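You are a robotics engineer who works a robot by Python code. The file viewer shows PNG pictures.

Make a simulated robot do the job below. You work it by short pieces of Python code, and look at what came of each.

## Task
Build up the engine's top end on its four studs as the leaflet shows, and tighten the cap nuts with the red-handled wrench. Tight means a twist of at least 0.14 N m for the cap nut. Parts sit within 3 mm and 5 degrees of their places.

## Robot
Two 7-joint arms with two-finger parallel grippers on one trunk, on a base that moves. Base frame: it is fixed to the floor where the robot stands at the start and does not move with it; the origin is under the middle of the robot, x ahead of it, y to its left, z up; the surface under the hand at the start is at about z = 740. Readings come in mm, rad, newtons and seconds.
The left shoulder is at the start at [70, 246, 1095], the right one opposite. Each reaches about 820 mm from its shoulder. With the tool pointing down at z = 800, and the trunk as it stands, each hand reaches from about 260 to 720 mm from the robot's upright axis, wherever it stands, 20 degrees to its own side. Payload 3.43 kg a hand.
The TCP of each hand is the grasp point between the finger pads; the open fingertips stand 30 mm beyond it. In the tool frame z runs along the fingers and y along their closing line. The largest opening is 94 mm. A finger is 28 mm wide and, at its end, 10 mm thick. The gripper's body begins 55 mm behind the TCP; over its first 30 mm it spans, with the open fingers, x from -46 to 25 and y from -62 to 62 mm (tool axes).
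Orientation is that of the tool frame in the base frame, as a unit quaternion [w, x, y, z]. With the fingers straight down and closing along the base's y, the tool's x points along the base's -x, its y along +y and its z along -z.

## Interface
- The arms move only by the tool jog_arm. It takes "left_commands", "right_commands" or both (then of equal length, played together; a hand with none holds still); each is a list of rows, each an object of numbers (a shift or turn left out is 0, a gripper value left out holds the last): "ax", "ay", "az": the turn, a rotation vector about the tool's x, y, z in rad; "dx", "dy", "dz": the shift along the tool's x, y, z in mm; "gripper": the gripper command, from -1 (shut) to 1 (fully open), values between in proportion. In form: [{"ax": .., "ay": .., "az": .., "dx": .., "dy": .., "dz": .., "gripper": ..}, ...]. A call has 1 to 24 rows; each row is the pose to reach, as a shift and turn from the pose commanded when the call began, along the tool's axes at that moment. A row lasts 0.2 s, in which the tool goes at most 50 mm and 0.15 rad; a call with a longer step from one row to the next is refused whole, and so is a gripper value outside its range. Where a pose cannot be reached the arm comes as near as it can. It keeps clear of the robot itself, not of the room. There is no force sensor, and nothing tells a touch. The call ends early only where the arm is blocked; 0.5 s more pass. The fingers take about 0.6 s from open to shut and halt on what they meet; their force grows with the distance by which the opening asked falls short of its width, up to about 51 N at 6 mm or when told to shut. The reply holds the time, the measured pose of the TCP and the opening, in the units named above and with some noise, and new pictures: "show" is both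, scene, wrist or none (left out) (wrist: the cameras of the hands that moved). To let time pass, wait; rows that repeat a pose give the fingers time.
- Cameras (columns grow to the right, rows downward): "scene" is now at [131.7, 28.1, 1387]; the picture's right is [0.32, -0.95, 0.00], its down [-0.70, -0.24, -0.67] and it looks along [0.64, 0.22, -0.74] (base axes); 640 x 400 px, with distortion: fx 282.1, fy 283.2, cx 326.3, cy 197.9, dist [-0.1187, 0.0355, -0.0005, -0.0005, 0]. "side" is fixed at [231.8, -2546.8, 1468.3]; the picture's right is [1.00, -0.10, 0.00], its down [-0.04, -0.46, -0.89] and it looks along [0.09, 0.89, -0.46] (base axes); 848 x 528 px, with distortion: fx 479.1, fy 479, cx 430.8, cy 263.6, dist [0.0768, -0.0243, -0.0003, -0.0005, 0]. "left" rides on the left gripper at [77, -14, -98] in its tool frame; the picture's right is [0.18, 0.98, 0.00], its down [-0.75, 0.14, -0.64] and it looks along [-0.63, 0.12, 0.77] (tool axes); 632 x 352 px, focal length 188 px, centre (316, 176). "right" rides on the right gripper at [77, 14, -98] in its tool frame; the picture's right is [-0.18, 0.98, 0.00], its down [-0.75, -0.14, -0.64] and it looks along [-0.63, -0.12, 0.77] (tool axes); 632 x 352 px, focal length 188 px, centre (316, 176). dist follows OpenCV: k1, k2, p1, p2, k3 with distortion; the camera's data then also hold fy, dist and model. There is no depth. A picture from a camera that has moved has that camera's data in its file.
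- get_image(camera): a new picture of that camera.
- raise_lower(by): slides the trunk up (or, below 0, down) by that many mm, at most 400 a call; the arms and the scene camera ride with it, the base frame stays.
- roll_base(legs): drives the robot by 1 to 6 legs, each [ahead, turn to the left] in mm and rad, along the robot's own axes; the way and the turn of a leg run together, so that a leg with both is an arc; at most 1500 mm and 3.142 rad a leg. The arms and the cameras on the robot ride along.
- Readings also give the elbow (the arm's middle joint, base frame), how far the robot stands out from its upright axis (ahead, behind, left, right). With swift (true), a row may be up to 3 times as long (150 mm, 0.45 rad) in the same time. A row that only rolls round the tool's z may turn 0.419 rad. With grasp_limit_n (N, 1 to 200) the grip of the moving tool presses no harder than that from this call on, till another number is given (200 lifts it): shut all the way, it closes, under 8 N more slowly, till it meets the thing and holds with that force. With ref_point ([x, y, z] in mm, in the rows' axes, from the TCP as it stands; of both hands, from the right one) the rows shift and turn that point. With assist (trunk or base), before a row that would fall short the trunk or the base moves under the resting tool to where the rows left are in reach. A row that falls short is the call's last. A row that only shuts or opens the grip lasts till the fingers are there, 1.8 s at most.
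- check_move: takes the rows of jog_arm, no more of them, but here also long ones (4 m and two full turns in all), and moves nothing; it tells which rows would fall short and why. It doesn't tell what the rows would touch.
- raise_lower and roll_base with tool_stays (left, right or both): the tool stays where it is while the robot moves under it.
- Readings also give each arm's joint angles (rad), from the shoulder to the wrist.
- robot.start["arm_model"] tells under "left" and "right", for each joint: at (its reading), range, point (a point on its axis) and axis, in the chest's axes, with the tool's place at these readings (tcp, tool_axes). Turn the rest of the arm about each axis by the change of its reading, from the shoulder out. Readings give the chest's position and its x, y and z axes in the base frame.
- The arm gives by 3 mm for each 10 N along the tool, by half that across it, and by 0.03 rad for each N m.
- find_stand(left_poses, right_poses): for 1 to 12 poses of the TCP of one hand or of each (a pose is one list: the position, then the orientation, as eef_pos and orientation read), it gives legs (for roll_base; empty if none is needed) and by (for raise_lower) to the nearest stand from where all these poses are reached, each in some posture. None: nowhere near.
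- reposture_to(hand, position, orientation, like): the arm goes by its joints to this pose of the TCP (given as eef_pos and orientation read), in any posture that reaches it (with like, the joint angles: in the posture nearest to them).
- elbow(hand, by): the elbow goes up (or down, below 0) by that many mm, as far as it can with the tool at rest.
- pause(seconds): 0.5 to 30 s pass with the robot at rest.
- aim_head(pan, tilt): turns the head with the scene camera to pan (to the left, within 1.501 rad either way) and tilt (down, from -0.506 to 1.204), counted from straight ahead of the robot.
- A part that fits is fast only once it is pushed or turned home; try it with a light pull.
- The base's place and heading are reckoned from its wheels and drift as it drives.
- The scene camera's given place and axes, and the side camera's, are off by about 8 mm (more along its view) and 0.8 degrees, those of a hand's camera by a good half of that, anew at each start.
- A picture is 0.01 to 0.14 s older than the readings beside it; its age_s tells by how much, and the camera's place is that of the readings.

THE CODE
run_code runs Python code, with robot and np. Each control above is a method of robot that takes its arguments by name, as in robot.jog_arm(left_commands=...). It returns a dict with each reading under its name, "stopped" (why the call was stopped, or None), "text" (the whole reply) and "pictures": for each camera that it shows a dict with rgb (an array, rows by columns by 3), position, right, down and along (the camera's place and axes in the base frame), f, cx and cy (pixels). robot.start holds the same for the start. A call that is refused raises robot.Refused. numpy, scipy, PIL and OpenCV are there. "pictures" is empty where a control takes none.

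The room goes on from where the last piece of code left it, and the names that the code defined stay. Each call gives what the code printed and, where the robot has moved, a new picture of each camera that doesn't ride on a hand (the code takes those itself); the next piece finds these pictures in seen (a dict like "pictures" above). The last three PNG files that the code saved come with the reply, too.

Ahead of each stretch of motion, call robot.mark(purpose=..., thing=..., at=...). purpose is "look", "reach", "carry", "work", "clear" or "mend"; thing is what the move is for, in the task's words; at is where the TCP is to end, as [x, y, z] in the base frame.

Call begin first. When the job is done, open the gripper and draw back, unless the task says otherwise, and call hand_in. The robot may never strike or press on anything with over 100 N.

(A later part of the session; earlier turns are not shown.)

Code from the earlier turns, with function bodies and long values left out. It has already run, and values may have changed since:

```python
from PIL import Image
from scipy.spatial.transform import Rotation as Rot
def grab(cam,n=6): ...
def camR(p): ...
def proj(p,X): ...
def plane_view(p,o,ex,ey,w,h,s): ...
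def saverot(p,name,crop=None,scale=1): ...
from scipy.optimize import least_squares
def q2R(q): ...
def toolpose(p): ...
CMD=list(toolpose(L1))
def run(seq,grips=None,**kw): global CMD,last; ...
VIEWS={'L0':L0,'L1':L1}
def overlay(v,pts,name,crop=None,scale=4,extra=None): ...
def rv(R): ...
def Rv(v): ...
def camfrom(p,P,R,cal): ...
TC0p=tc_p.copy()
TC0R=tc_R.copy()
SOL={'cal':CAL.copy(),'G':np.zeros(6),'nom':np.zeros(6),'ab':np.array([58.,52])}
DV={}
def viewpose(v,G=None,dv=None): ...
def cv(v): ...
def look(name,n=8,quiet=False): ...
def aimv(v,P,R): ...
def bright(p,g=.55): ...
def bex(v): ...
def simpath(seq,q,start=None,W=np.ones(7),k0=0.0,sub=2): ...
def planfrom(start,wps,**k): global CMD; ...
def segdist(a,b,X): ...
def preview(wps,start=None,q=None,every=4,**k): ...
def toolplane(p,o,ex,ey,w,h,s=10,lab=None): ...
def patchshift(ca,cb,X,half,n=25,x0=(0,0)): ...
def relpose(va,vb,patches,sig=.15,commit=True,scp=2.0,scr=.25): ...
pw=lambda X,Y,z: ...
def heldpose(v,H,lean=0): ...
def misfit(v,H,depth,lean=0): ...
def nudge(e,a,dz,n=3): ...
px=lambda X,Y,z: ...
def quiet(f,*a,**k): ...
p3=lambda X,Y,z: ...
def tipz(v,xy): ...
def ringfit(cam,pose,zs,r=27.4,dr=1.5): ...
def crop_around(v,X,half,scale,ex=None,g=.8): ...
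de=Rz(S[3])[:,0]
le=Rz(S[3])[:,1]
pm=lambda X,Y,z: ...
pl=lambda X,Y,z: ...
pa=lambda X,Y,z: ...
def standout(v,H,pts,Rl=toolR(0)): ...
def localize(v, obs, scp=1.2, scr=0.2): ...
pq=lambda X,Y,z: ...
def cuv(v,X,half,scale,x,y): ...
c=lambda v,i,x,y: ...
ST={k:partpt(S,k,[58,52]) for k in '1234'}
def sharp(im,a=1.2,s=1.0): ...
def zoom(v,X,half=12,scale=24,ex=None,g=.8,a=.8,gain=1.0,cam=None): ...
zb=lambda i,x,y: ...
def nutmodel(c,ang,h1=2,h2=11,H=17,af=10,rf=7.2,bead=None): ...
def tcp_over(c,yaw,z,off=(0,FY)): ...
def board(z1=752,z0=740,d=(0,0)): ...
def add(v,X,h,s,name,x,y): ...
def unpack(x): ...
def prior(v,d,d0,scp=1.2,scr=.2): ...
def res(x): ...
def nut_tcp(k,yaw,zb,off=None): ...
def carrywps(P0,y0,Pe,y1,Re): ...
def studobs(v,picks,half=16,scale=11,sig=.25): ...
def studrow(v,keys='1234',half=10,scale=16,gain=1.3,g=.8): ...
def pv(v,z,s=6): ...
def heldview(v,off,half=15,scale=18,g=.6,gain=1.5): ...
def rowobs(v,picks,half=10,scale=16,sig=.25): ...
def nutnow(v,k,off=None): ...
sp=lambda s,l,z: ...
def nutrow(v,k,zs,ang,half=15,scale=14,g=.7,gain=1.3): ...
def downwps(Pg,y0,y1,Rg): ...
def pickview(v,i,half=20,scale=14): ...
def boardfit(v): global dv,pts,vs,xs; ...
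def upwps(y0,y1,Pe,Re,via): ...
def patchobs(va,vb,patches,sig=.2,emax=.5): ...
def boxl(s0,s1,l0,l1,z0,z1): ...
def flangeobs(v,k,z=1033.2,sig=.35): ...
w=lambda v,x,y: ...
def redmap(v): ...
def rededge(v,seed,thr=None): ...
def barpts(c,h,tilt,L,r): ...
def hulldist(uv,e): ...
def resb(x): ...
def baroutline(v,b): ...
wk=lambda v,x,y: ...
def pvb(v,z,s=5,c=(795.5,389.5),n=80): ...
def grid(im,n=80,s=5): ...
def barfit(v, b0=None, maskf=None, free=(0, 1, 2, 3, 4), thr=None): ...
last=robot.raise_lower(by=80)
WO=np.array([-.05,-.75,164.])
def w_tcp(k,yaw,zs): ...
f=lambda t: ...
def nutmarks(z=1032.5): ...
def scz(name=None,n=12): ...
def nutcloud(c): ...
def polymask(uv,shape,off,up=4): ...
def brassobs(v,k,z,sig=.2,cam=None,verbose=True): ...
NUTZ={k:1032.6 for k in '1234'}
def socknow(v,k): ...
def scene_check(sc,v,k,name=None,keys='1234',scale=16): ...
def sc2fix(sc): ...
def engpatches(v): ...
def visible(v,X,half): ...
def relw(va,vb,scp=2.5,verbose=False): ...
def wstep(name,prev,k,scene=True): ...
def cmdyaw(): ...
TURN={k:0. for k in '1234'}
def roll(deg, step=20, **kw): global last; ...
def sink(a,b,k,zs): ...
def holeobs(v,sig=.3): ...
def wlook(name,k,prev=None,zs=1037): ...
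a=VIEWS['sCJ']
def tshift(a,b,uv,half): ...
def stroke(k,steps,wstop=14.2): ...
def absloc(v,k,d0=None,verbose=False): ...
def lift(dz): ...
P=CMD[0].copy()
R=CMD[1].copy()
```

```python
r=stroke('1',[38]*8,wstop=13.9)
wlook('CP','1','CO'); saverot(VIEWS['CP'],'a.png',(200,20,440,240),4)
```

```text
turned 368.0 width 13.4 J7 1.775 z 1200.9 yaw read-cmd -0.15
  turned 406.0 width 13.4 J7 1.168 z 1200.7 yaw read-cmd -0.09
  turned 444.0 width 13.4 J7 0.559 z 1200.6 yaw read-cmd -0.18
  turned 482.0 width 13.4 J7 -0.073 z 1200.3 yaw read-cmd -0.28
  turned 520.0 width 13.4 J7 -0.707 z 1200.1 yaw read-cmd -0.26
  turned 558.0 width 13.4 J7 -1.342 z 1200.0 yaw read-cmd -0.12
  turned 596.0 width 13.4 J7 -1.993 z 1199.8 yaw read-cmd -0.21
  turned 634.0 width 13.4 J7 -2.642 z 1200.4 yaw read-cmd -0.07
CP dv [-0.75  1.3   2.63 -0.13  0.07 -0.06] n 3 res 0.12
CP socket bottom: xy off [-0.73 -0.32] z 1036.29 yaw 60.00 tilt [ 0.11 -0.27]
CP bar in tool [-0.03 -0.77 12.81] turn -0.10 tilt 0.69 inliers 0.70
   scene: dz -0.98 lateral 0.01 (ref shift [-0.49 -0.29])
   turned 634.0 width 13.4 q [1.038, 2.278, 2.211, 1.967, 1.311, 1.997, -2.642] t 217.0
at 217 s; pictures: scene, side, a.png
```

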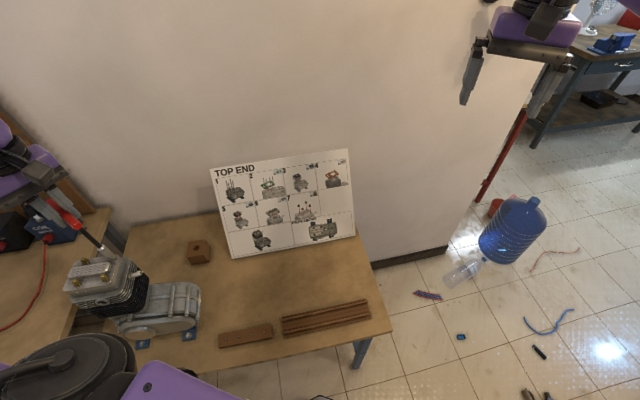

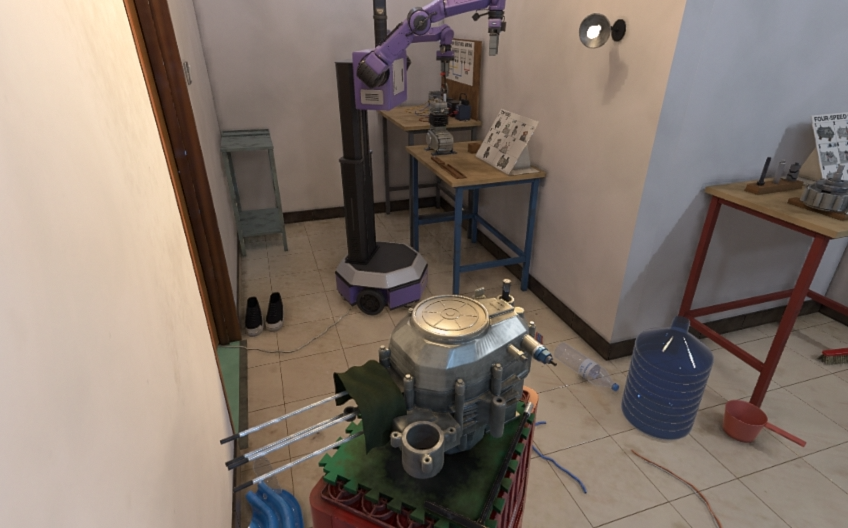

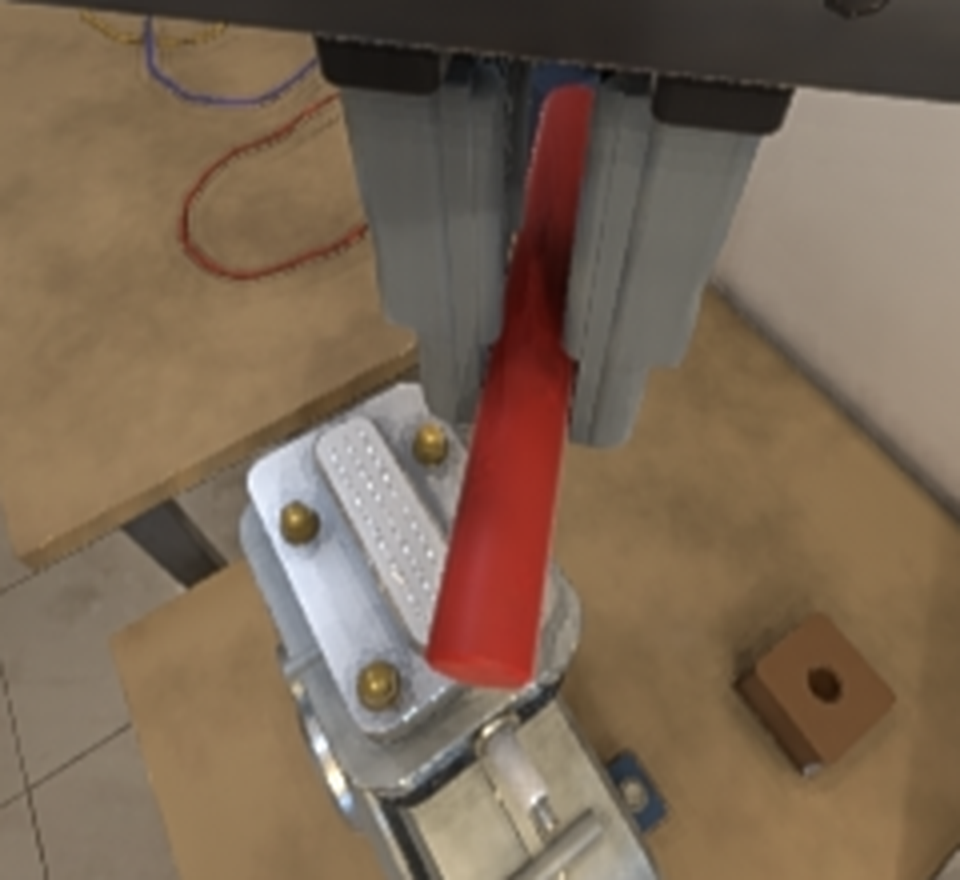

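```python
relw('CM','CP',verbose=True); 
print(viewpose('CM')[0],viewpose('CP')[0],VIEWS['CM']['cmd'][0],VIEWS['CP']['cmd'][0])
sink(VIEWS['sCM'],VIEWS['sCP'],'1',1037); sink(VIEWS['sCJ'],VIEWS['sCP'],'1',1037)
for v in ('sCJ','sCM','sCP'): print(VIEWS[v]['position'])
uv=np.round(proj(a,np.r_[ST['1'][:2],1060])[0]).astype(int); crop=(uv[0]-16,uv[1]-16,uv[0]+16,uv[1]+16)
Image.fromarray(np.hstack([overlay(bright(VIEWS[v],.8),[uv+[-2,-4],uv+[11,9]],None,crop,13)[::-1,::-1] for v in ('sCJ','sCM','sCO','sCP')])).save('b.png')
```

```text
[ 564.  427. 1038.] shift [1.54 0.04] e 0.34
   [ 550.  483. 1038.] shift [1.64 0.11] e 0.19
   [ 541.  509. 1028.] shift [1.62 0.22] e 0.09
   [ 572.  506. 1040.] shift [1.53 0.85] e 0.41
   [795. 390. 791.] shift [ 3.95 -0.24] e 0.20
   [673. 380. 749.] shift [ 3.21 -0.39] e 0.36
   [499. 795. 870.] shift [3.7  0.72] e 0.38
   [386. 595. 867.] shift [ 3.25 -0.16] e 0.28
   [619. 372. 868.] shift [ 2.88 -0.27] e 0.37
CP dv [-0.82  1.32  1.83 -0.08  0.07 -0.14] +- [0.18 0.22 0.29 0.04 0.04 0.04] res px [0.07 0.09 0.06 0.35 0.11 0.15 0.15 0.12 0.19]
[ 613.94  440.09 1201.11] [ 613.05  440.25 1199.88] [ 612.65  439.8  1198.44] [ 612.25  439.8  1198.14]
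   scene: dz -1.62 lateral -0.49 (ref shift [0.52 0.6 ])
   scene: dz -2.09 lateral -0.47 (ref shift [-0.58 -0.22])
[ 334.   -42.9 1549.4]
[ 334.9  -42.2 1545.7]
[ 335.4  -41.7 1547.9]
at 217 s; pictures: b.png
```

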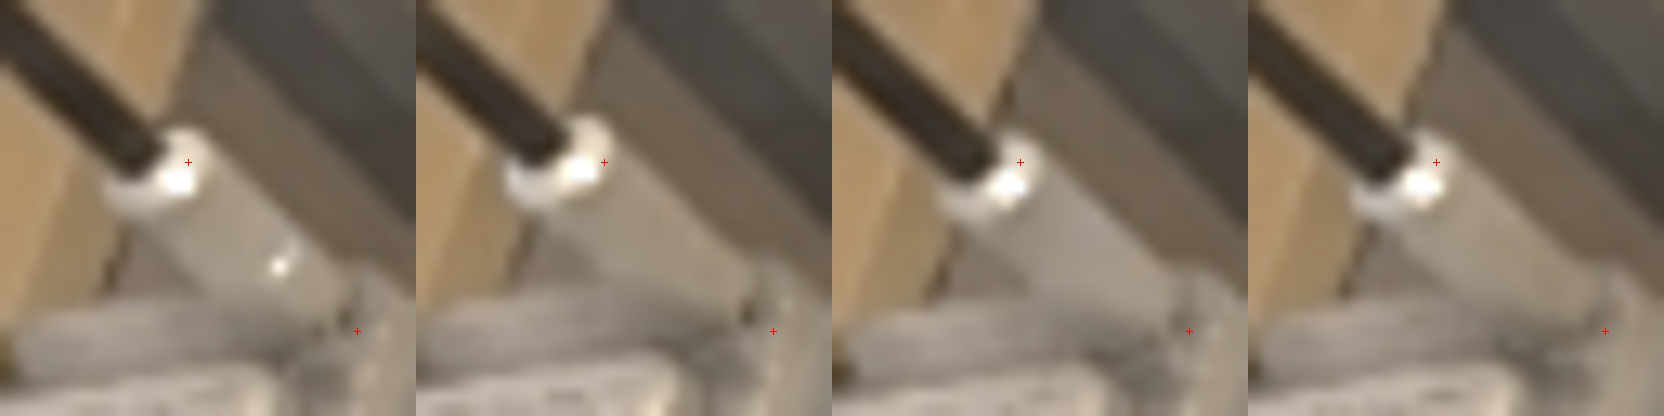

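```python
def rewind(deg=304,up=13.,down=14.,dxy=(0,0)):
    # lift off the hexagon, turn back anticlockwise, set on again; one call
    global last
    R=CMD[1]; T=lambda v:dict(zip(('dx','dy','dz'),map(float,R.T@np.array(v,float))))
    rows=[T([0,0,up*.55]),T([0,0,up])]; n=int(np.ceil(np.radians(deg)/.415))+1
    wv=np.ones(n); wv[0]=.5; wv[-1]=.5; a=-np.radians(deg)*np.cumsum(wv)/wv.sum()
    rows+=[dict(T([0,0,up]),az=float(x)) for x in a]
    rows+=[dict(T([dxy[0]*f_,dxy[1]*f_,up-down*g_]),az=float(a[-1])) for f_,g_ in ((1,.15),(1,.5),(1,.82),(1,1))]
    last=robot.jog_arm(left_commands=rows)
    CMD[0]=CMD[0]+[dxy[0],dxy[1],up-down]; CMD[1]=R@Rot.from_euler('z',-deg,degrees=True).as_matrix()
    if last['stopped']: print('STOPPED',last['stopped'],last['text'])
    print('  set on: z read-cmd %.1f'%(last['left_eef_pos'][2]-CMD[0][2]),'yaw',round(cmdyaw(),1),'q',last['left_joint angles'],'t',last['t'])
rewind(304,13,13.8)
look('CQ',12,True); relw('CO','CQ'); socknow('CQ','1'); barfit('CQ');
```

```text
set on: z read-cmd 1.5 yaw 4.1 q [1.641, 2.075, 1.925, 1.963, 0.658, 2.58, 2.368] t 221.4
CQ dv [ 0.47  1.6   1.63  0.16  0.02 -0.26] +- [0.15 0.16 0.27 0.03 0.04 0.03] res px [0.06 0.03 0.03 0.05 0.05 0.2  0.06 0.08 0.07]
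CQ dv [ 0.47  1.6   1.63  0.16  0.02 -0.26] patches 10
CQ socket bottom: xy off [0.05 0.41] z 1034.48 yaw 3.80 tilt [0.16 0.02]
CQ bar in tool [-0.41 -0.76 13.28] turn -0.31 tilt 0.18 inliers 0.68
at 221 s; pictures: scene, side
```

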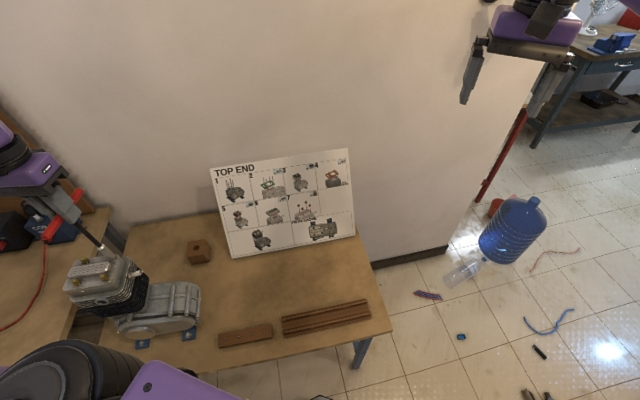

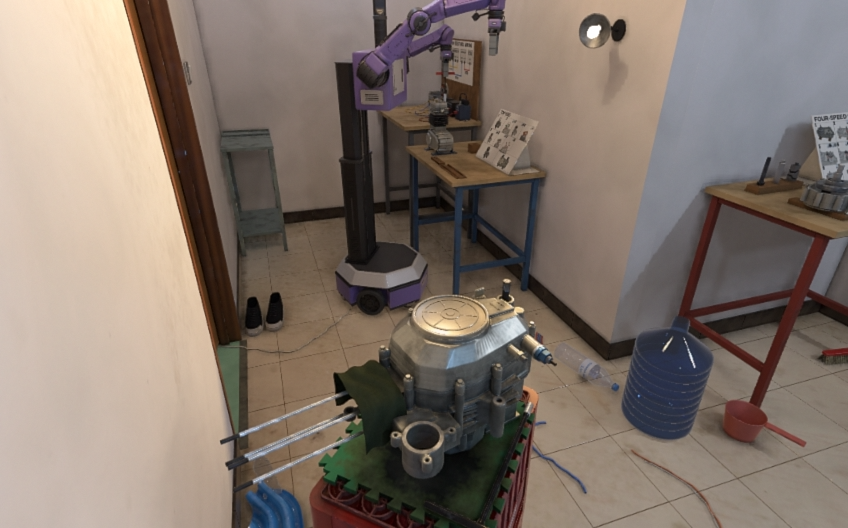

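```python
r=stroke('1',[64,60,46,46,44,44],wstop=13.9)
look('CR',12,True); relw('CP','CR'); socknow('CR','1'); barfit('CR');
```

```text
turned 698.0 width 13.4 J7 1.375 z 1199.2 yaw read-cmd -0.33
  turned 758.0 width 13.4 J7 0.4 z 1198.2 yaw read-cmd -0.33
  turned 804.0 width 13.4 J7 -0.361 z 1198.1 yaw read-cmd -0.05
  turned 850.0 width 13.4 J7 -1.133 z 1197.9 yaw read-cmd -0.12
  turned 894.0 width 13.4 J7 -1.883 z 1197.8 yaw read-cmd -0.27
  turned 938.0 width 13.4 J7 -2.641 z 1198.6 yaw read-cmd -0.48
CR dv [ 0.49  0.77  1.76 -0.06  0.13 -0.48] +- [0.19 0.23 0.31 0.04 0.04 0.04] res px [0.15 0.08 0.12 0.64 0.31 0.11 0.11 0.17 0.09]
CR dv [ 0.49  0.77  1.76 -0.06  0.13 -0.48] patches 9
CR socket bottom: xy off [ 0.32 -0.65] z 1034.62 yaw 59.58 tilt [ 0.05 -0.2 ]
CR bar in tool [ 0.   -0.77 12.57] turn -0.14 tilt 0.63 inliers 0.70
at 228 s; pictures: scene, side
```

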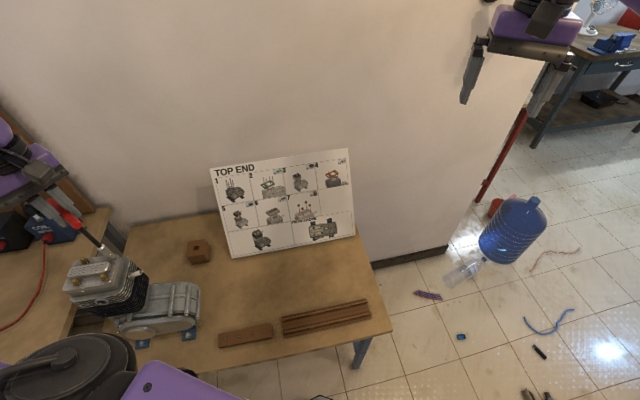

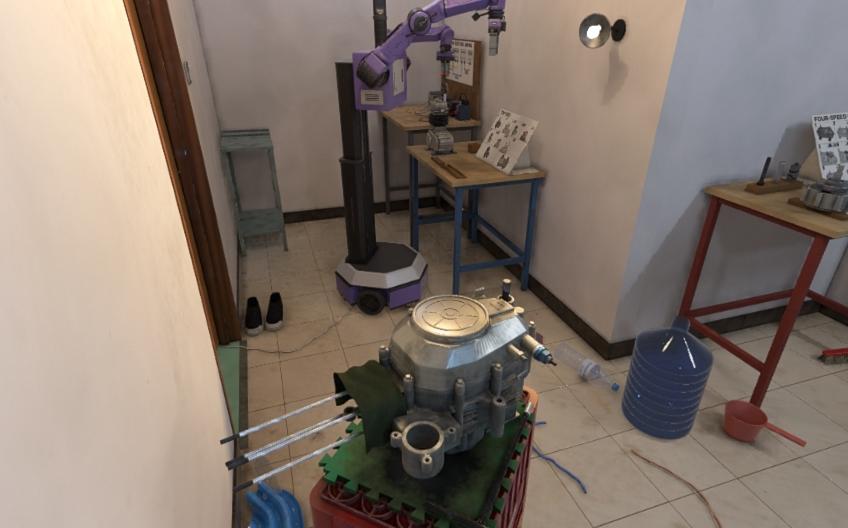

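```python
rewind(304,13,13.9)
look('CS',12,True); relw('CQ','CS'); socknow('CS','1'); barfit('CS')
if last['left_eef_pos'][2]-CMD[0][2]<3.8:
    r=stroke('1',[40,38,38,38,38,38,37,37],wstop=13.9)
    look('CT',12,True); absloc('CT','1'); barfit('CT'); saverot(VIEWS['CT'],'a.png',(200,20,440,240),4)
```

```text
set on: z read-cmd 2.3 yaw 4.1 q [1.646, 2.077, 1.918, 1.965, 0.656, 2.58, 2.37] t 232.6
CS dv [ 0.57  1.88  1.82  0.11  0.1  -0.16] +- [0.15 0.16 0.26 0.03 0.04 0.03] res px [0.06 0.07 0.03 0.09 0.01 0.07 0.13 0.12 0.18]
CS dv [ 0.57  1.88  1.82  0.11  0.1  -0.16] patches 10
CS socket bottom: xy off [-0.09  0.55] z 1033.78 yaw 3.90 tilt [ 0.08 -0.03]
CS bar in tool [-0.41 -0.77 13.04] turn -0.32 tilt 0.23 inliers 0.67
  turned 978.0 width 13.4 J7 1.759 z 1198.4 yaw read-cmd -0.18
  turned 1016.0 width 13.4 J7 1.141 z 1198.2 yaw read-cmd -0.55
  turned 1054.0 width 13.4 J7 0.545 z 1197.5 yaw read-cmd -0.25
  turned 1092.0 width 13.4 J7 -0.094 z 1197.3 yaw read-cmd -0.06
  turned 1130.0 width 13.4 J7 -0.728 z 1197.7 yaw read-cmd 0.02
  turned 1168.0 width 13.4 J7 -1.365 z 1197.9 yaw read-cmd 0.03
  turned 1205.0 width 13.4 J7 -1.998 z 1197.8 yaw read-cmd 0.15
  turned 1242.0 width 13.4 J7 -2.632 z 1197.7 yaw read-cmd 0.03
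CT dv [-0.36  1.25  2.11 -0.07  0.05 -0.03] n 3 res 0.22
CT socket bottom: xy off [-0.29 -0.19] z 1034.07 yaw 60.03 tilt [ 0.13 -0.21]
CT bar in tool [ 0.03 -0.77 12.39] turn -0.12 tilt 0.69 inliers 0.70
at 240 s; pictures: scene, side, a.png
```

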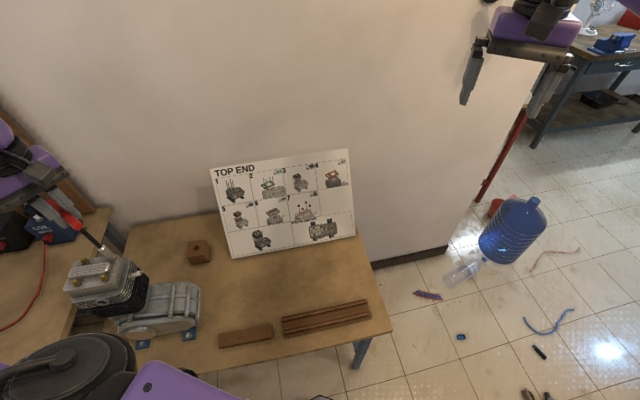

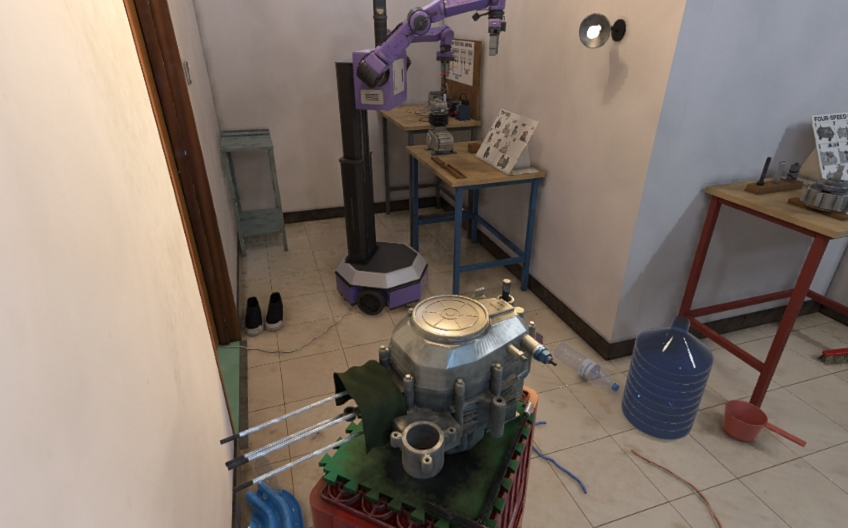

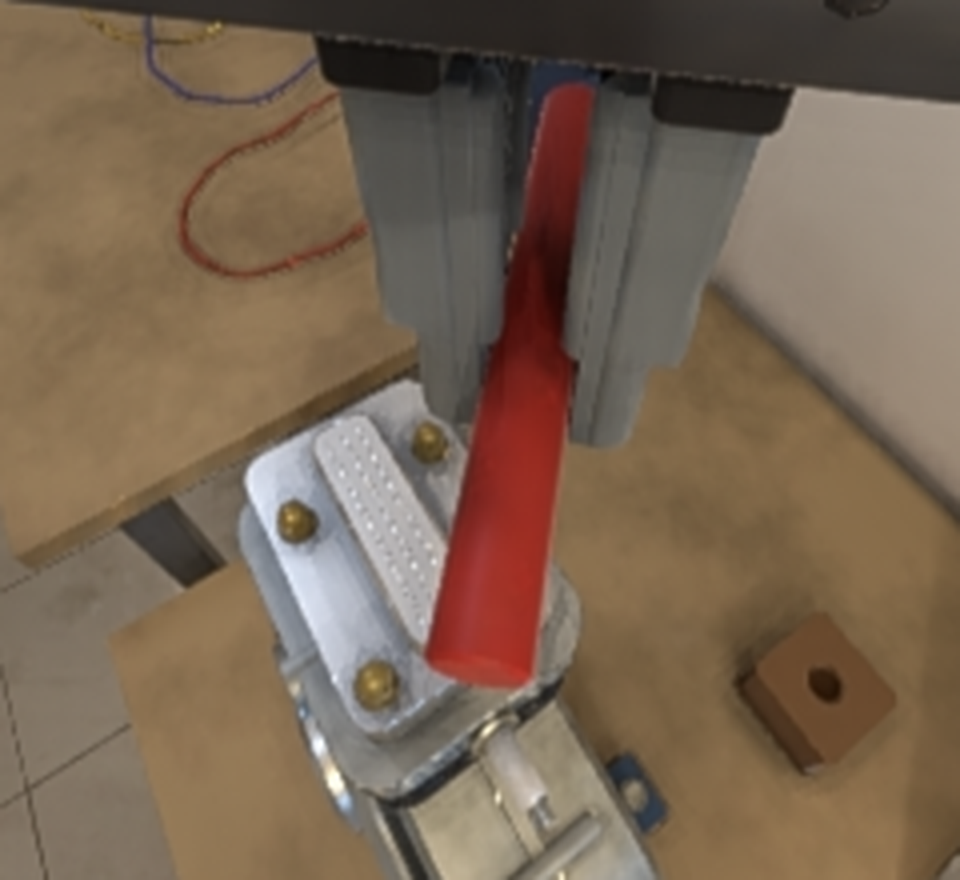

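```python
relw('CR','CT'); socknow('CT','1')
rewind(304,13,15.3)
look('CU',12,True); relw('CS','CU'); socknow('CU','1'); barfit('CU')
VIEWS['sCU']=grab('scene',16); sink(VIEWS['sCJ'],VIEWS['sCU'],'1',1036); scene_check(VIEWS['sCU'],'CU','1','b.png','234');
```

```text
CT dv [-0.09  1.1   1.54 -0.04  0.12 -0.04] +- [0.18 0.21 0.28 0.04 0.04 0.04] res px [0.01 0.07 0.08 0.11 0.25 0.09 0.05 0.03 0.06]
CT dv [-0.09  1.1   1.54 -0.04  0.12 -0.04] patches 9
CT socket bottom: xy off [-0.23 -0.25] z 1033.50 yaw 60.02 tilt [ 0.06 -0.18]
  set on: z read-cmd 3.6 yaw 4.1 q [1.667, 2.082, 1.899, 1.972, 0.649, 2.574, 2.374] t 244.3
CU dv [-0.11  1.4   3.3   0.23 -0.18 -0.2 ] +- [0.15 0.15 0.26 0.03 0.04 0.03] res px [0.16 0.05 0.16 0.14 0.12 0.06 0.03 0.07 0.22 0.41]
CU dv [-0.11  1.4   3.3   0.23 -0.18 -0.2 ] patches 10
CU socket bottom: xy off [0.05 0.41] z 1032.96 yaw 3.86 tilt [0.36 0.09]
CU bar in tool [-0.28 -0.76 12.7 ] turn -0.29 tilt 0.54 inliers 0.67
   scene: dz -3.24 lateral -0.41 (ref shift [-0.36 -0.26])
scene shift [1.02 0.3 ]
at 244 s; pictures: scene, side, b.png
```

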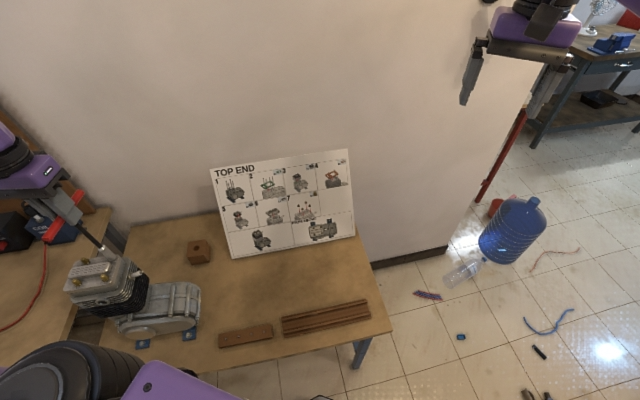

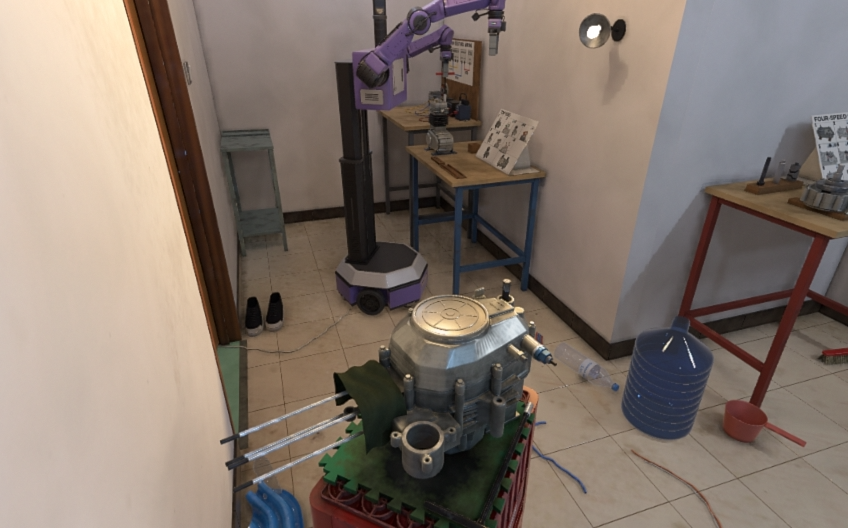

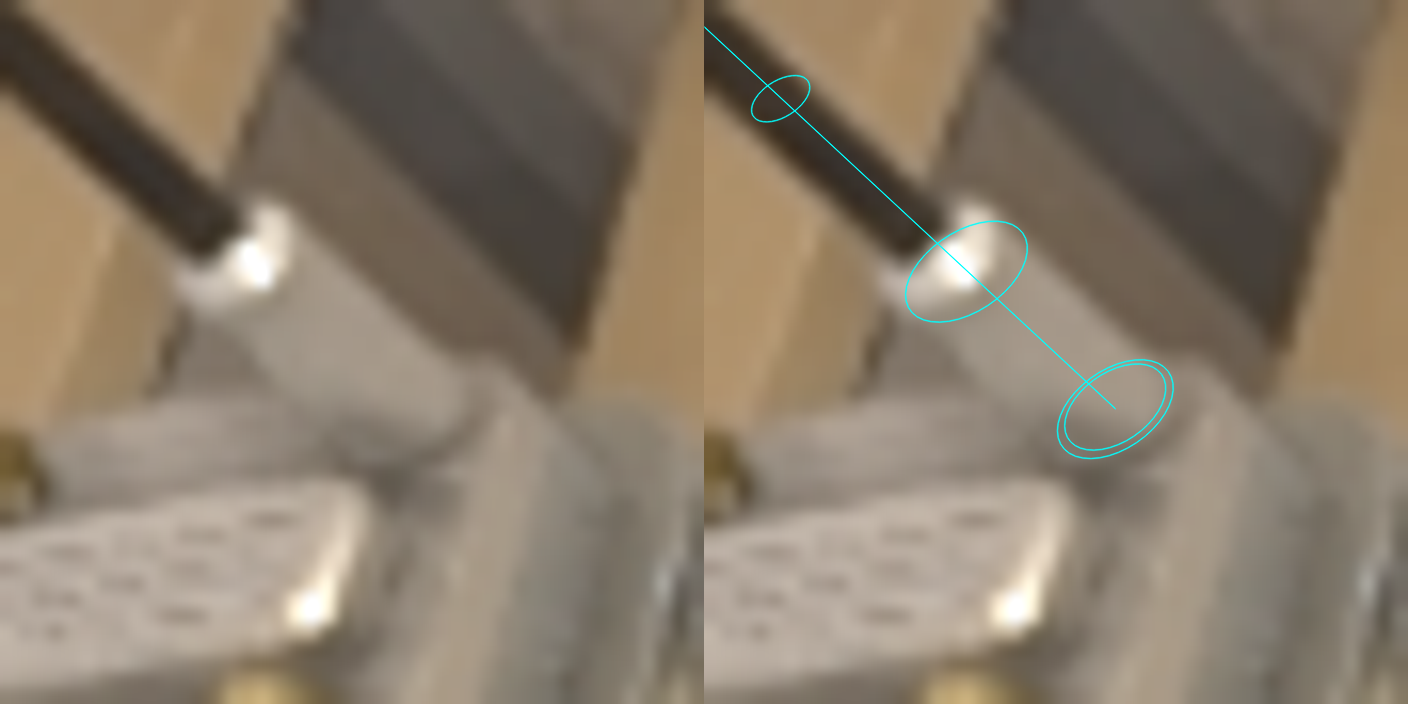

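```python
r=stroke('1',[34]+[30]*9,wstop=13.8)
look('CV',12,True); absloc('CV','1'); barfit('CV'); saverot(VIEWS['CV'],'a.png',(200,20,440,240),4)
```

```text
turned 1276.0 width 13.4 J7 1.841 z 1197.5 yaw read-cmd 0.02
  turned 1306.0 width 13.4 J7 1.377 z 1197.3 yaw read-cmd 0.18
  turned 1336.0 width 13.4 J7 0.904 z 1197.1 yaw read-cmd 0.09
  turned 1366.0 width 13.4 J7 0.403 z 1197.0 yaw read-cmd -0.07
  turned 1396.0 width 13.4 J7 -0.094 z 1195.7 yaw read-cmd -0.28
  turned 1426.0 width 13.4 J7 -0.592 z 1196.1 yaw read-cmd -0.19
  turned 1456.0 width 13.4 J7 -1.1 z 1197.1 yaw read-cmd -0.09
  turned 1486.0 width 13.4 J7 -1.609 z 1196.9 yaw read-cmd -0.23
  turned 1516.0 width 13.4 J7 -2.124 z 1196.8 yaw read-cmd -0.40
  turned 1546.0 width 13.4 J7 -2.63 z 1195.6 yaw read-cmd -0.07
CV dv [ 0.07  0.96  2.01 -0.05 -0.01 -0.08] n 3 res 0.16
CV socket bottom: xy off [ 0.32 -0.42] z 1031.67 yaw 59.98 tilt [ 0.19 -0.19]
CV bar in tool [ 0.01 -0.78 11.75] turn -0.17 tilt 0.79 inliers 0.70
at 254 s; pictures: scene, side, a.png
```

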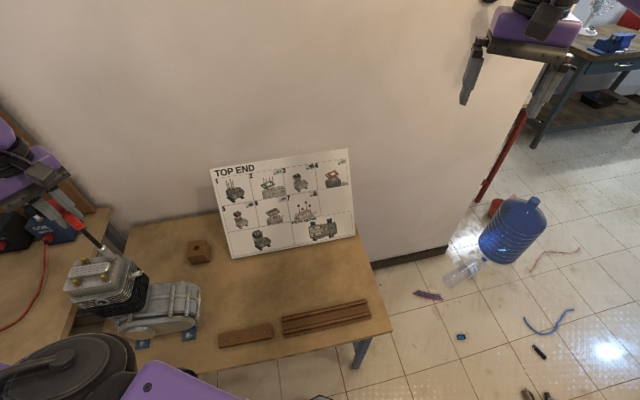

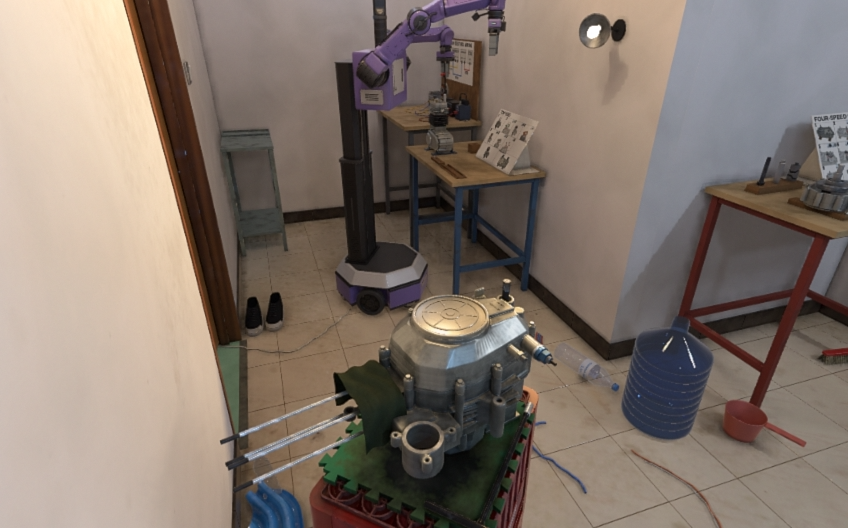

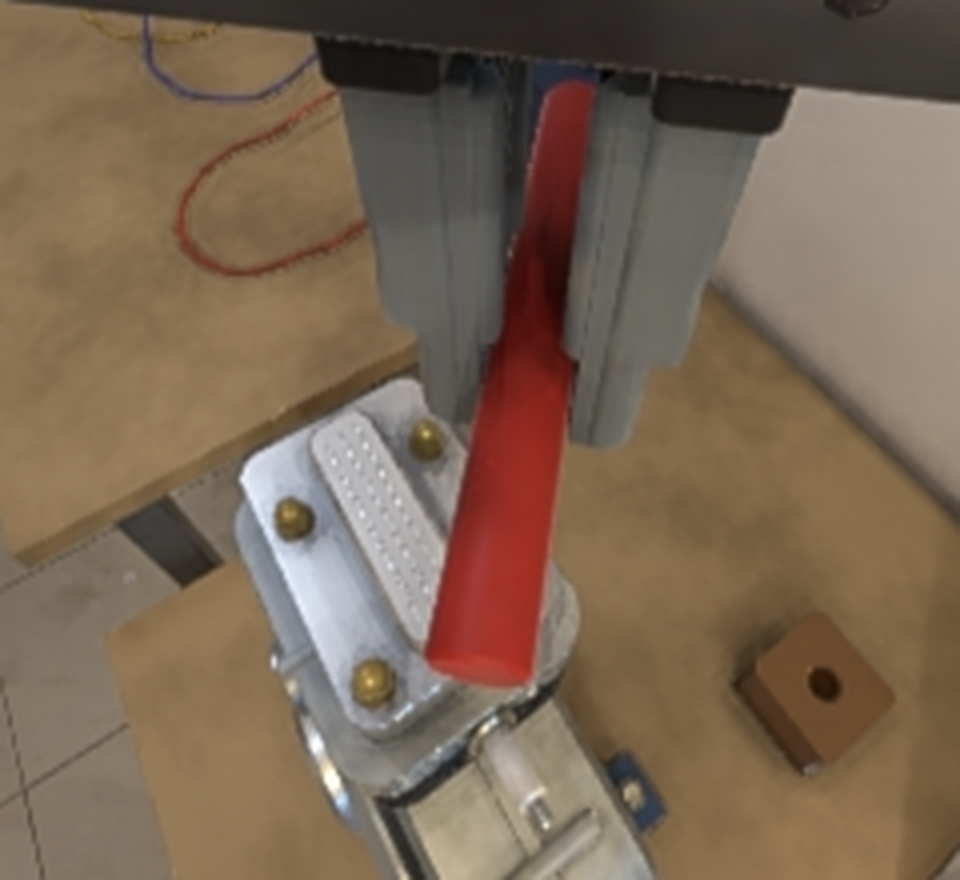

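```python
relw('CT','CV'); socknow('CV','1')
for v,b in (('CM',13.10),('CP',12.81),('CR',12.57),('CT',12.39),('CV',11.75)): print(v,'%.2f'%(viewpose(v)[0][2]-b),'cmd %.2f'%VIEWS[v]['cmd'][0][2],'dv %.2f'%DV[v][2])
# cover top from its outline in two opposite views
def pv2(v,z,c,n=30,s=10): return plane_view(cv(v),np.r_[np.array(c[:2])-de[:2]*n/2+le[:2]*n/2,z],de,-le,n,n,s)
rows=[]
for z in (1026,1027.5,1029):
    rows.append(np.hstack([grid(pv2(v,z,ST['3']),30,10) for v in ('AX','BD','BE','BS')]))
Image.fromarray(np.vstack(rows)).save('b.png')
```

```text
CV dv [ 0.24  0.78  1.92 -0.04  0.02 -0.04] +- [0.18 0.23 0.3  0.04 0.04 0.04] res px [0.17 0.09 0.24 0.21 0.05 0.09 0.19 0.14]
CV dv [ 0.24  0.78  1.92 -0.04  0.02 -0.04] patches 9
CV socket bottom: xy off [ 0.4  -0.57] z 1031.58 yaw 60.02 tilt [ 0.17 -0.18]
CM 1188.01 cmd 1198.44 dv 2.76
CP 1187.07 cmd 1198.14 dv 1.83
CR 1186.45 cmd 1197.34 dv 1.76
CT 1185.51 cmd 1196.44 dv 1.54
CV 1184.22 cmd 1194.14 dv 1.92
at 254 s; pictures: b.png
```

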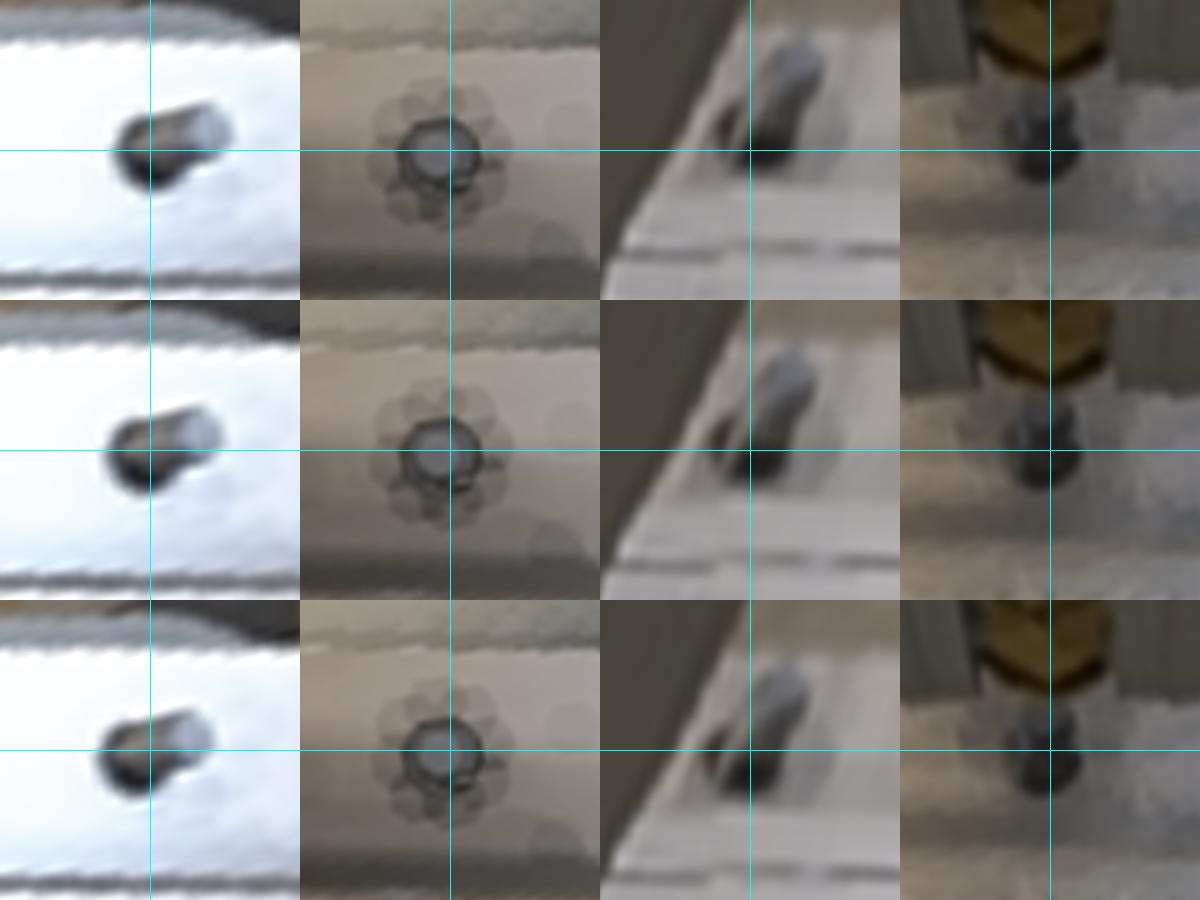

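```python
rewind(304,13,13.5)
if last['left_eef_pos'][2]-CMD[0][2]<4.2:
    r=stroke('1',[34]+[30]*9,wstop=13.8)
look('CW',12,True); absloc('CW','1'); barfit('CW'); saverot(VIEWS['CW'],'a.png',(200,20,440,240),4)
```

```text
set on: z read-cmd 2.2 yaw 4.1 q [1.684, 2.08, 1.89, 1.974, 0.63, 2.59, 2.361] t 258.0
  turned 1580.0 width 13.4 J7 1.852 z 1195.5 yaw read-cmd -0.09
  turned 1610.0 width 13.4 J7 1.37 z 1195.4 yaw read-cmd -0.17
  turned 1640.0 width 13.4 J7 0.901 z 1195.2 yaw read-cmd -0.23
  turned 1670.0 width 13.4 J7 0.403 z 1195.1 yaw read-cmd -0.07
  turned 1700.0 width 13.4 J7 -0.099 z 1195.0 yaw read-cmd -0.17
  turned 1730.0 width 13.4 J7 -0.599 z 1195.6 yaw read-cmd -0.07
  turned 1760.0 width 13.4 J7 -1.098 z 1195.5 yaw read-cmd -0.09
  turned 1790.0 width 13.4 J7 -1.602 z 1195.5 yaw read-cmd 0.08
  turned 1820.0 width 13.4 J7 -2.121 z 1195.4 yaw read-cmd -0.15
  turned 1850.0 width 13.4 J7 -2.634 z 1195.1 yaw read-cmd -0.17
CW dv [ 0.55  1.09  2.22 -0.21  0.04 -0.17] n 3 res 0.33
CW socket bottom: xy off [ 0.64 -0.76] z 1031.38 yaw 59.89 tilt [ 0.14 -0.35]
CW bar in tool [ 0.05 -0.77 11.49] turn 0.09 tilt 0.61 inliers 0.69
at 267 s; pictures: scene, side, a.png
```

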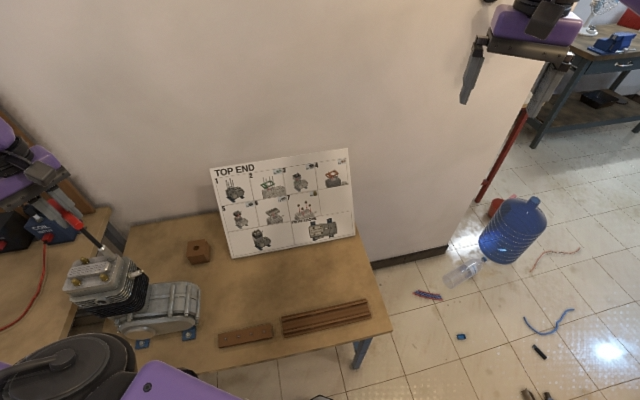

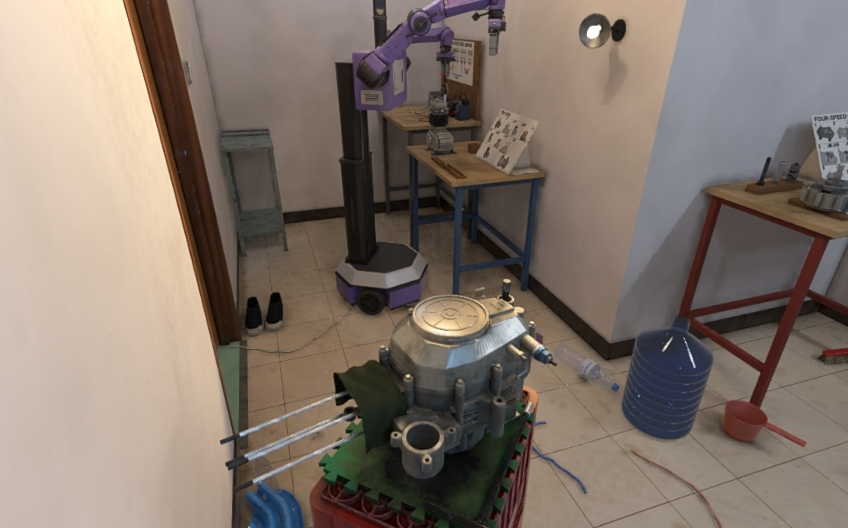

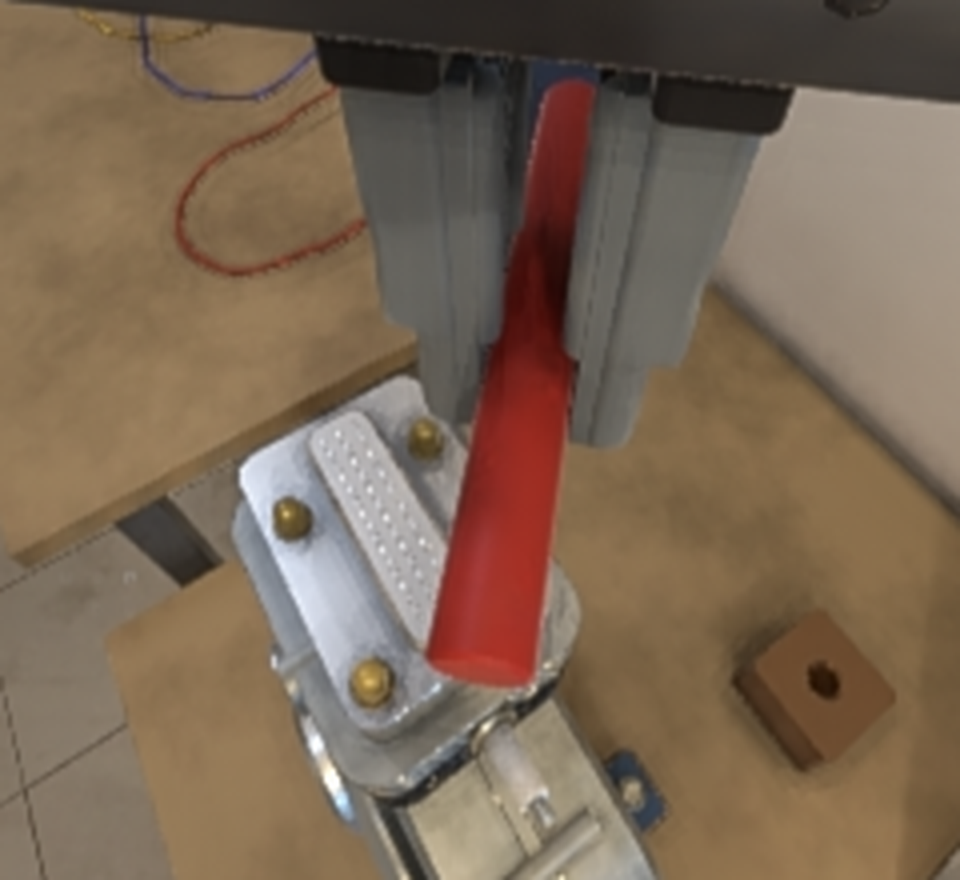

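```python
relw('CV','CW'); socknow('CW','1')
r=stroke('1',[14],wstop=13.8)
look('CX',12,True); relw('CW','CX'); socknow('CX','1'); barfit('CX');
```

```text
CW dv [ 0.71  0.67  1.89 -0.12  0.12 -0.23] +- [0.17 0.23 0.3  0.04 0.04 0.04] res px [0.14 0.09 0.06 0.22 0.22 0.27 0.23 0.06 0.52]
CW dv [ 0.71  0.67  1.89 -0.12  0.12 -0.23] patches 9
CW socket bottom: xy off [ 0.58 -0.91] z 1031.05 yaw 59.83 tilt [ 0.06 -0.26]
  turned 1864.0 width 13.5 J7 -2.868 z 1195.1 yaw read-cmd 0.08
CX dv [0.76 0.57 1.17 0.2  0.18 0.1 ] +- [0.18 0.21 0.34 0.04 0.04 0.04] res px [0.05 0.17 0.14 0.78 0.12 0.15 0.08]
CX dv [0.76 0.57 1.17 0.2  0.18 0.1 ] patches 9
CX socket bottom: xy off [ 0.35 -0.26] z 1030.33 yaw 46.16 tilt [0.   0.06]
CX bar in tool [ 0.03 -0.76 11.68] turn 0.21 tilt 0.73 inliers 0.69
at 268 s; pictures: scene, side
```

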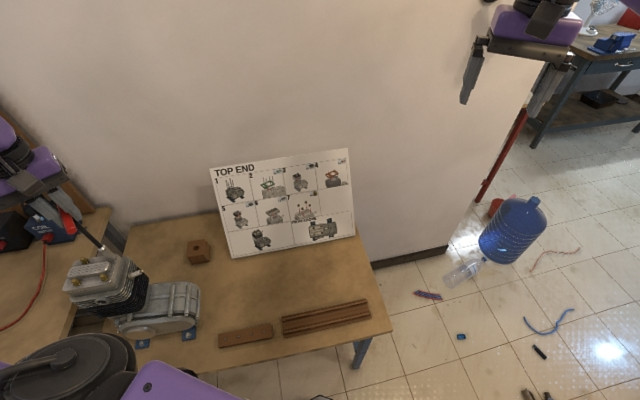

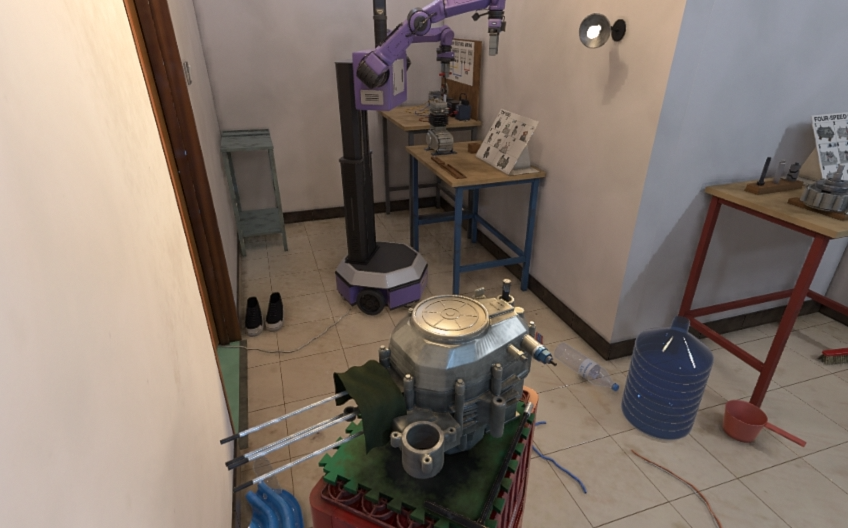

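```python
def rewind(deg=304,up=13.,down=14.,dxy=(0,0),ease=0.):
    # (ease the load,) lift off the hexagon, turn back anticlockwise, set on again; one call
    global last
    R=CMD[1]; T=lambda v:dict(zip(('dx','dy','dz'),map(float,R.T@np.array(v,float)))); e0=-float(np.radians(ease))
    rows=([{'az':e0}] if ease else [])+[dict(T([0,0,up*.55]),az=e0),dict(T([0,0,up]),az=e0)]; n=int(np.ceil(np.radians(deg-ease)/.415))+1
    wv=np.ones(n); wv[0]=.5; wv[-1]=.5; a=e0-np.radians(deg-ease)*np.cumsum(wv)/wv.sum()
    rows+=[dict(T([0,0,up]),az=float(x)) for x in a]
    rows+=[dict(T([dxy[0]*f_,dxy[1]*f_,up-down*g_]),az=float(a[-1])) for f_,g_ in ((1,.15),(1,.5),(1,.82),(1,1))]
    last=robot.jog_arm(left_commands=rows)
    CMD[0]=CMD[0]+[dxy[0],dxy[1],up-down]; CMD[1]=R@Rot.from_euler('z',-deg,degrees=True).as_matrix()
    if last['stopped']: print('STOPPED',last['stopped'],last['text'])
    print('  set on: z read-cmd %.1f'%(last['left_eef_pos'][2]-CMD[0][2]),'yaw',round(cmdyaw(),1),'q',last['left_joint angles'],'t',last['t'])
rewind(184,13,13,ease=4); TURN['1']-=4
look('CY',12,True); absloc('CY','1'); barfit('CY')
if last['left_eef_pos'][2]-CMD[0][2]<4:
    r=stroke('1',[34],wstop=13.8)
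    look('CZ',12,True); absloc('CZ','1'); barfit('CZ')
```

```text
set on: z read-cmd -0.2 yaw -129.9 q [1.319, 2.168, 2.084, 1.976, 1.026, 2.234, 0.244] t 271.8
CY dv [ 0.84  0.84  0.46  0.12 -0.26 -0.24] n 3 res 0.24
CY socket bottom: xy off [0.52 0.73] z 1029.62 yaw 229.82 tilt [ 0.45 -0.02]
CY bar in tool [-0.53 -0.61 13.18] turn -0.24 tilt 0.72 inliers 0.68
  turned 1894.0 width 13.5 J7 -0.325 z 1195.5 yaw read-cmd 0.14
CZ dv [ 1.1   0.85  0.95 -0.07 -0.04  0.2 ] n 2 res 0.10
CZ socket bottom: xy off [0.5  0.45] z 1030.10 yaw 196.26 tilt [ 0.23 -0.21]
CZ bar in tool [-0.48 -0.48 12.75] turn 0.43 tilt 1.26 inliers 0.71
at 273 s; pictures: scene, side
```

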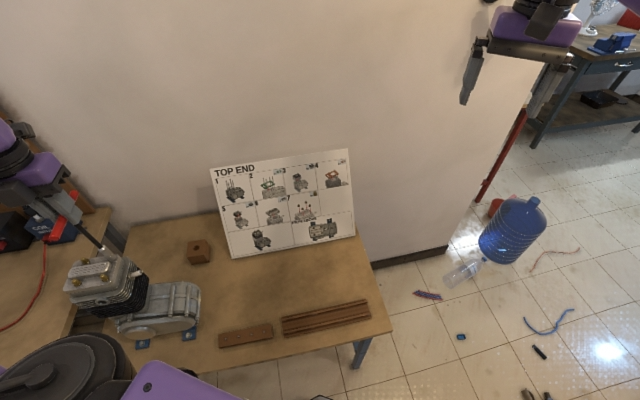

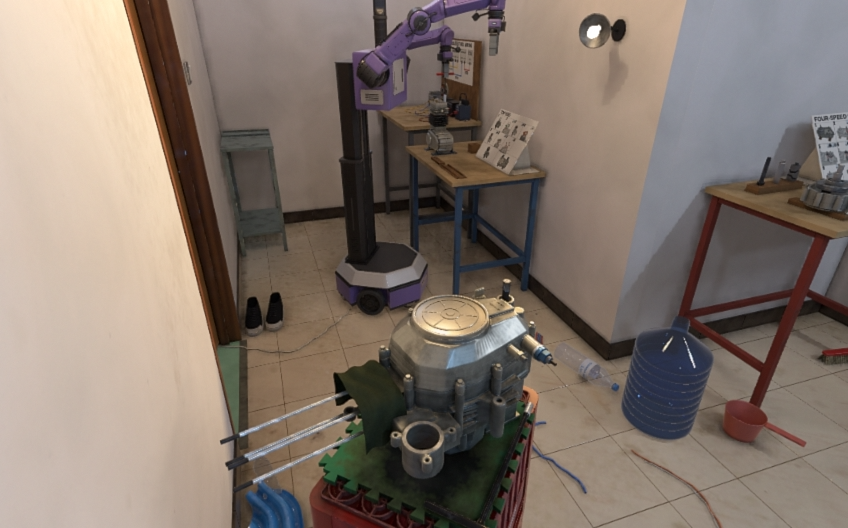

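```python
LOG=[]
def tight(k,steps,tag,wstop=13.8):
    for i,d in enumerate(steps):
        r=stroke(k,[d],wstop); v='%s%d'%(tag,i); look(v,8,True); quiet_=absloc(v,k); b,_=barfit(v); LOG.append((k,TURN[k],last['left_width'],b[3],DV[v][5]))
        if r or b[3]>1.3: break
    return v
v=tight('1',[20,20,20,15,15],'DA'); saverot(VIEWS[v],'a.png',(200,20,440,240),4)
```

```text
turned 1914.0 width 13.6 J7 -0.648 z 1195.4 yaw read-cmd 0.49
DA0 dv [ 0.72  0.63  1.49 -0.08 -0.11  0.51] n 1 res 0.07
DA0 socket bottom: xy off [0.56 0.27] z 1030.65 yaw 176.57 tilt [ 0.29 -0.21]
DA0 bar in tool [-0.37 -0.35 12.52] turn 0.88 tilt 1.02 inliers 0.66
  turned 1934.0 width 13.7 J7 -0.988 z 1195.4 yaw read-cmd 0.50
DA1 dv [ 0.44  0.14  1.74 -0.18 -0.13  0.53] n 1 res 0.04
DA1 socket bottom: xy off [ 0.6  -0.55] z 1030.90 yaw 156.59 tilt [ 0.31 -0.31]
DA1 bar in tool [-0.3  -0.4  12.29] turn 1.08 tilt 0.68 inliers 0.60
  turned 1954.0 width 14.3 J7 -1.321 z 1195.4 yaw read-cmd 0.49
DA2 dv [ 0.35  0.61  1.4  -0.08  0.01  0.55] n 0 res 0.00
DA2 socket bottom: xy off [0.33 0.08] z 1030.55 yaw 136.61 tilt [ 0.17 -0.21]
DA2 bar in tool [-0.4  -0.42 12.61] turn 1.58 tilt 0.78 inliers 0.64
at 275 s; pictures: scene, side, a.png
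```

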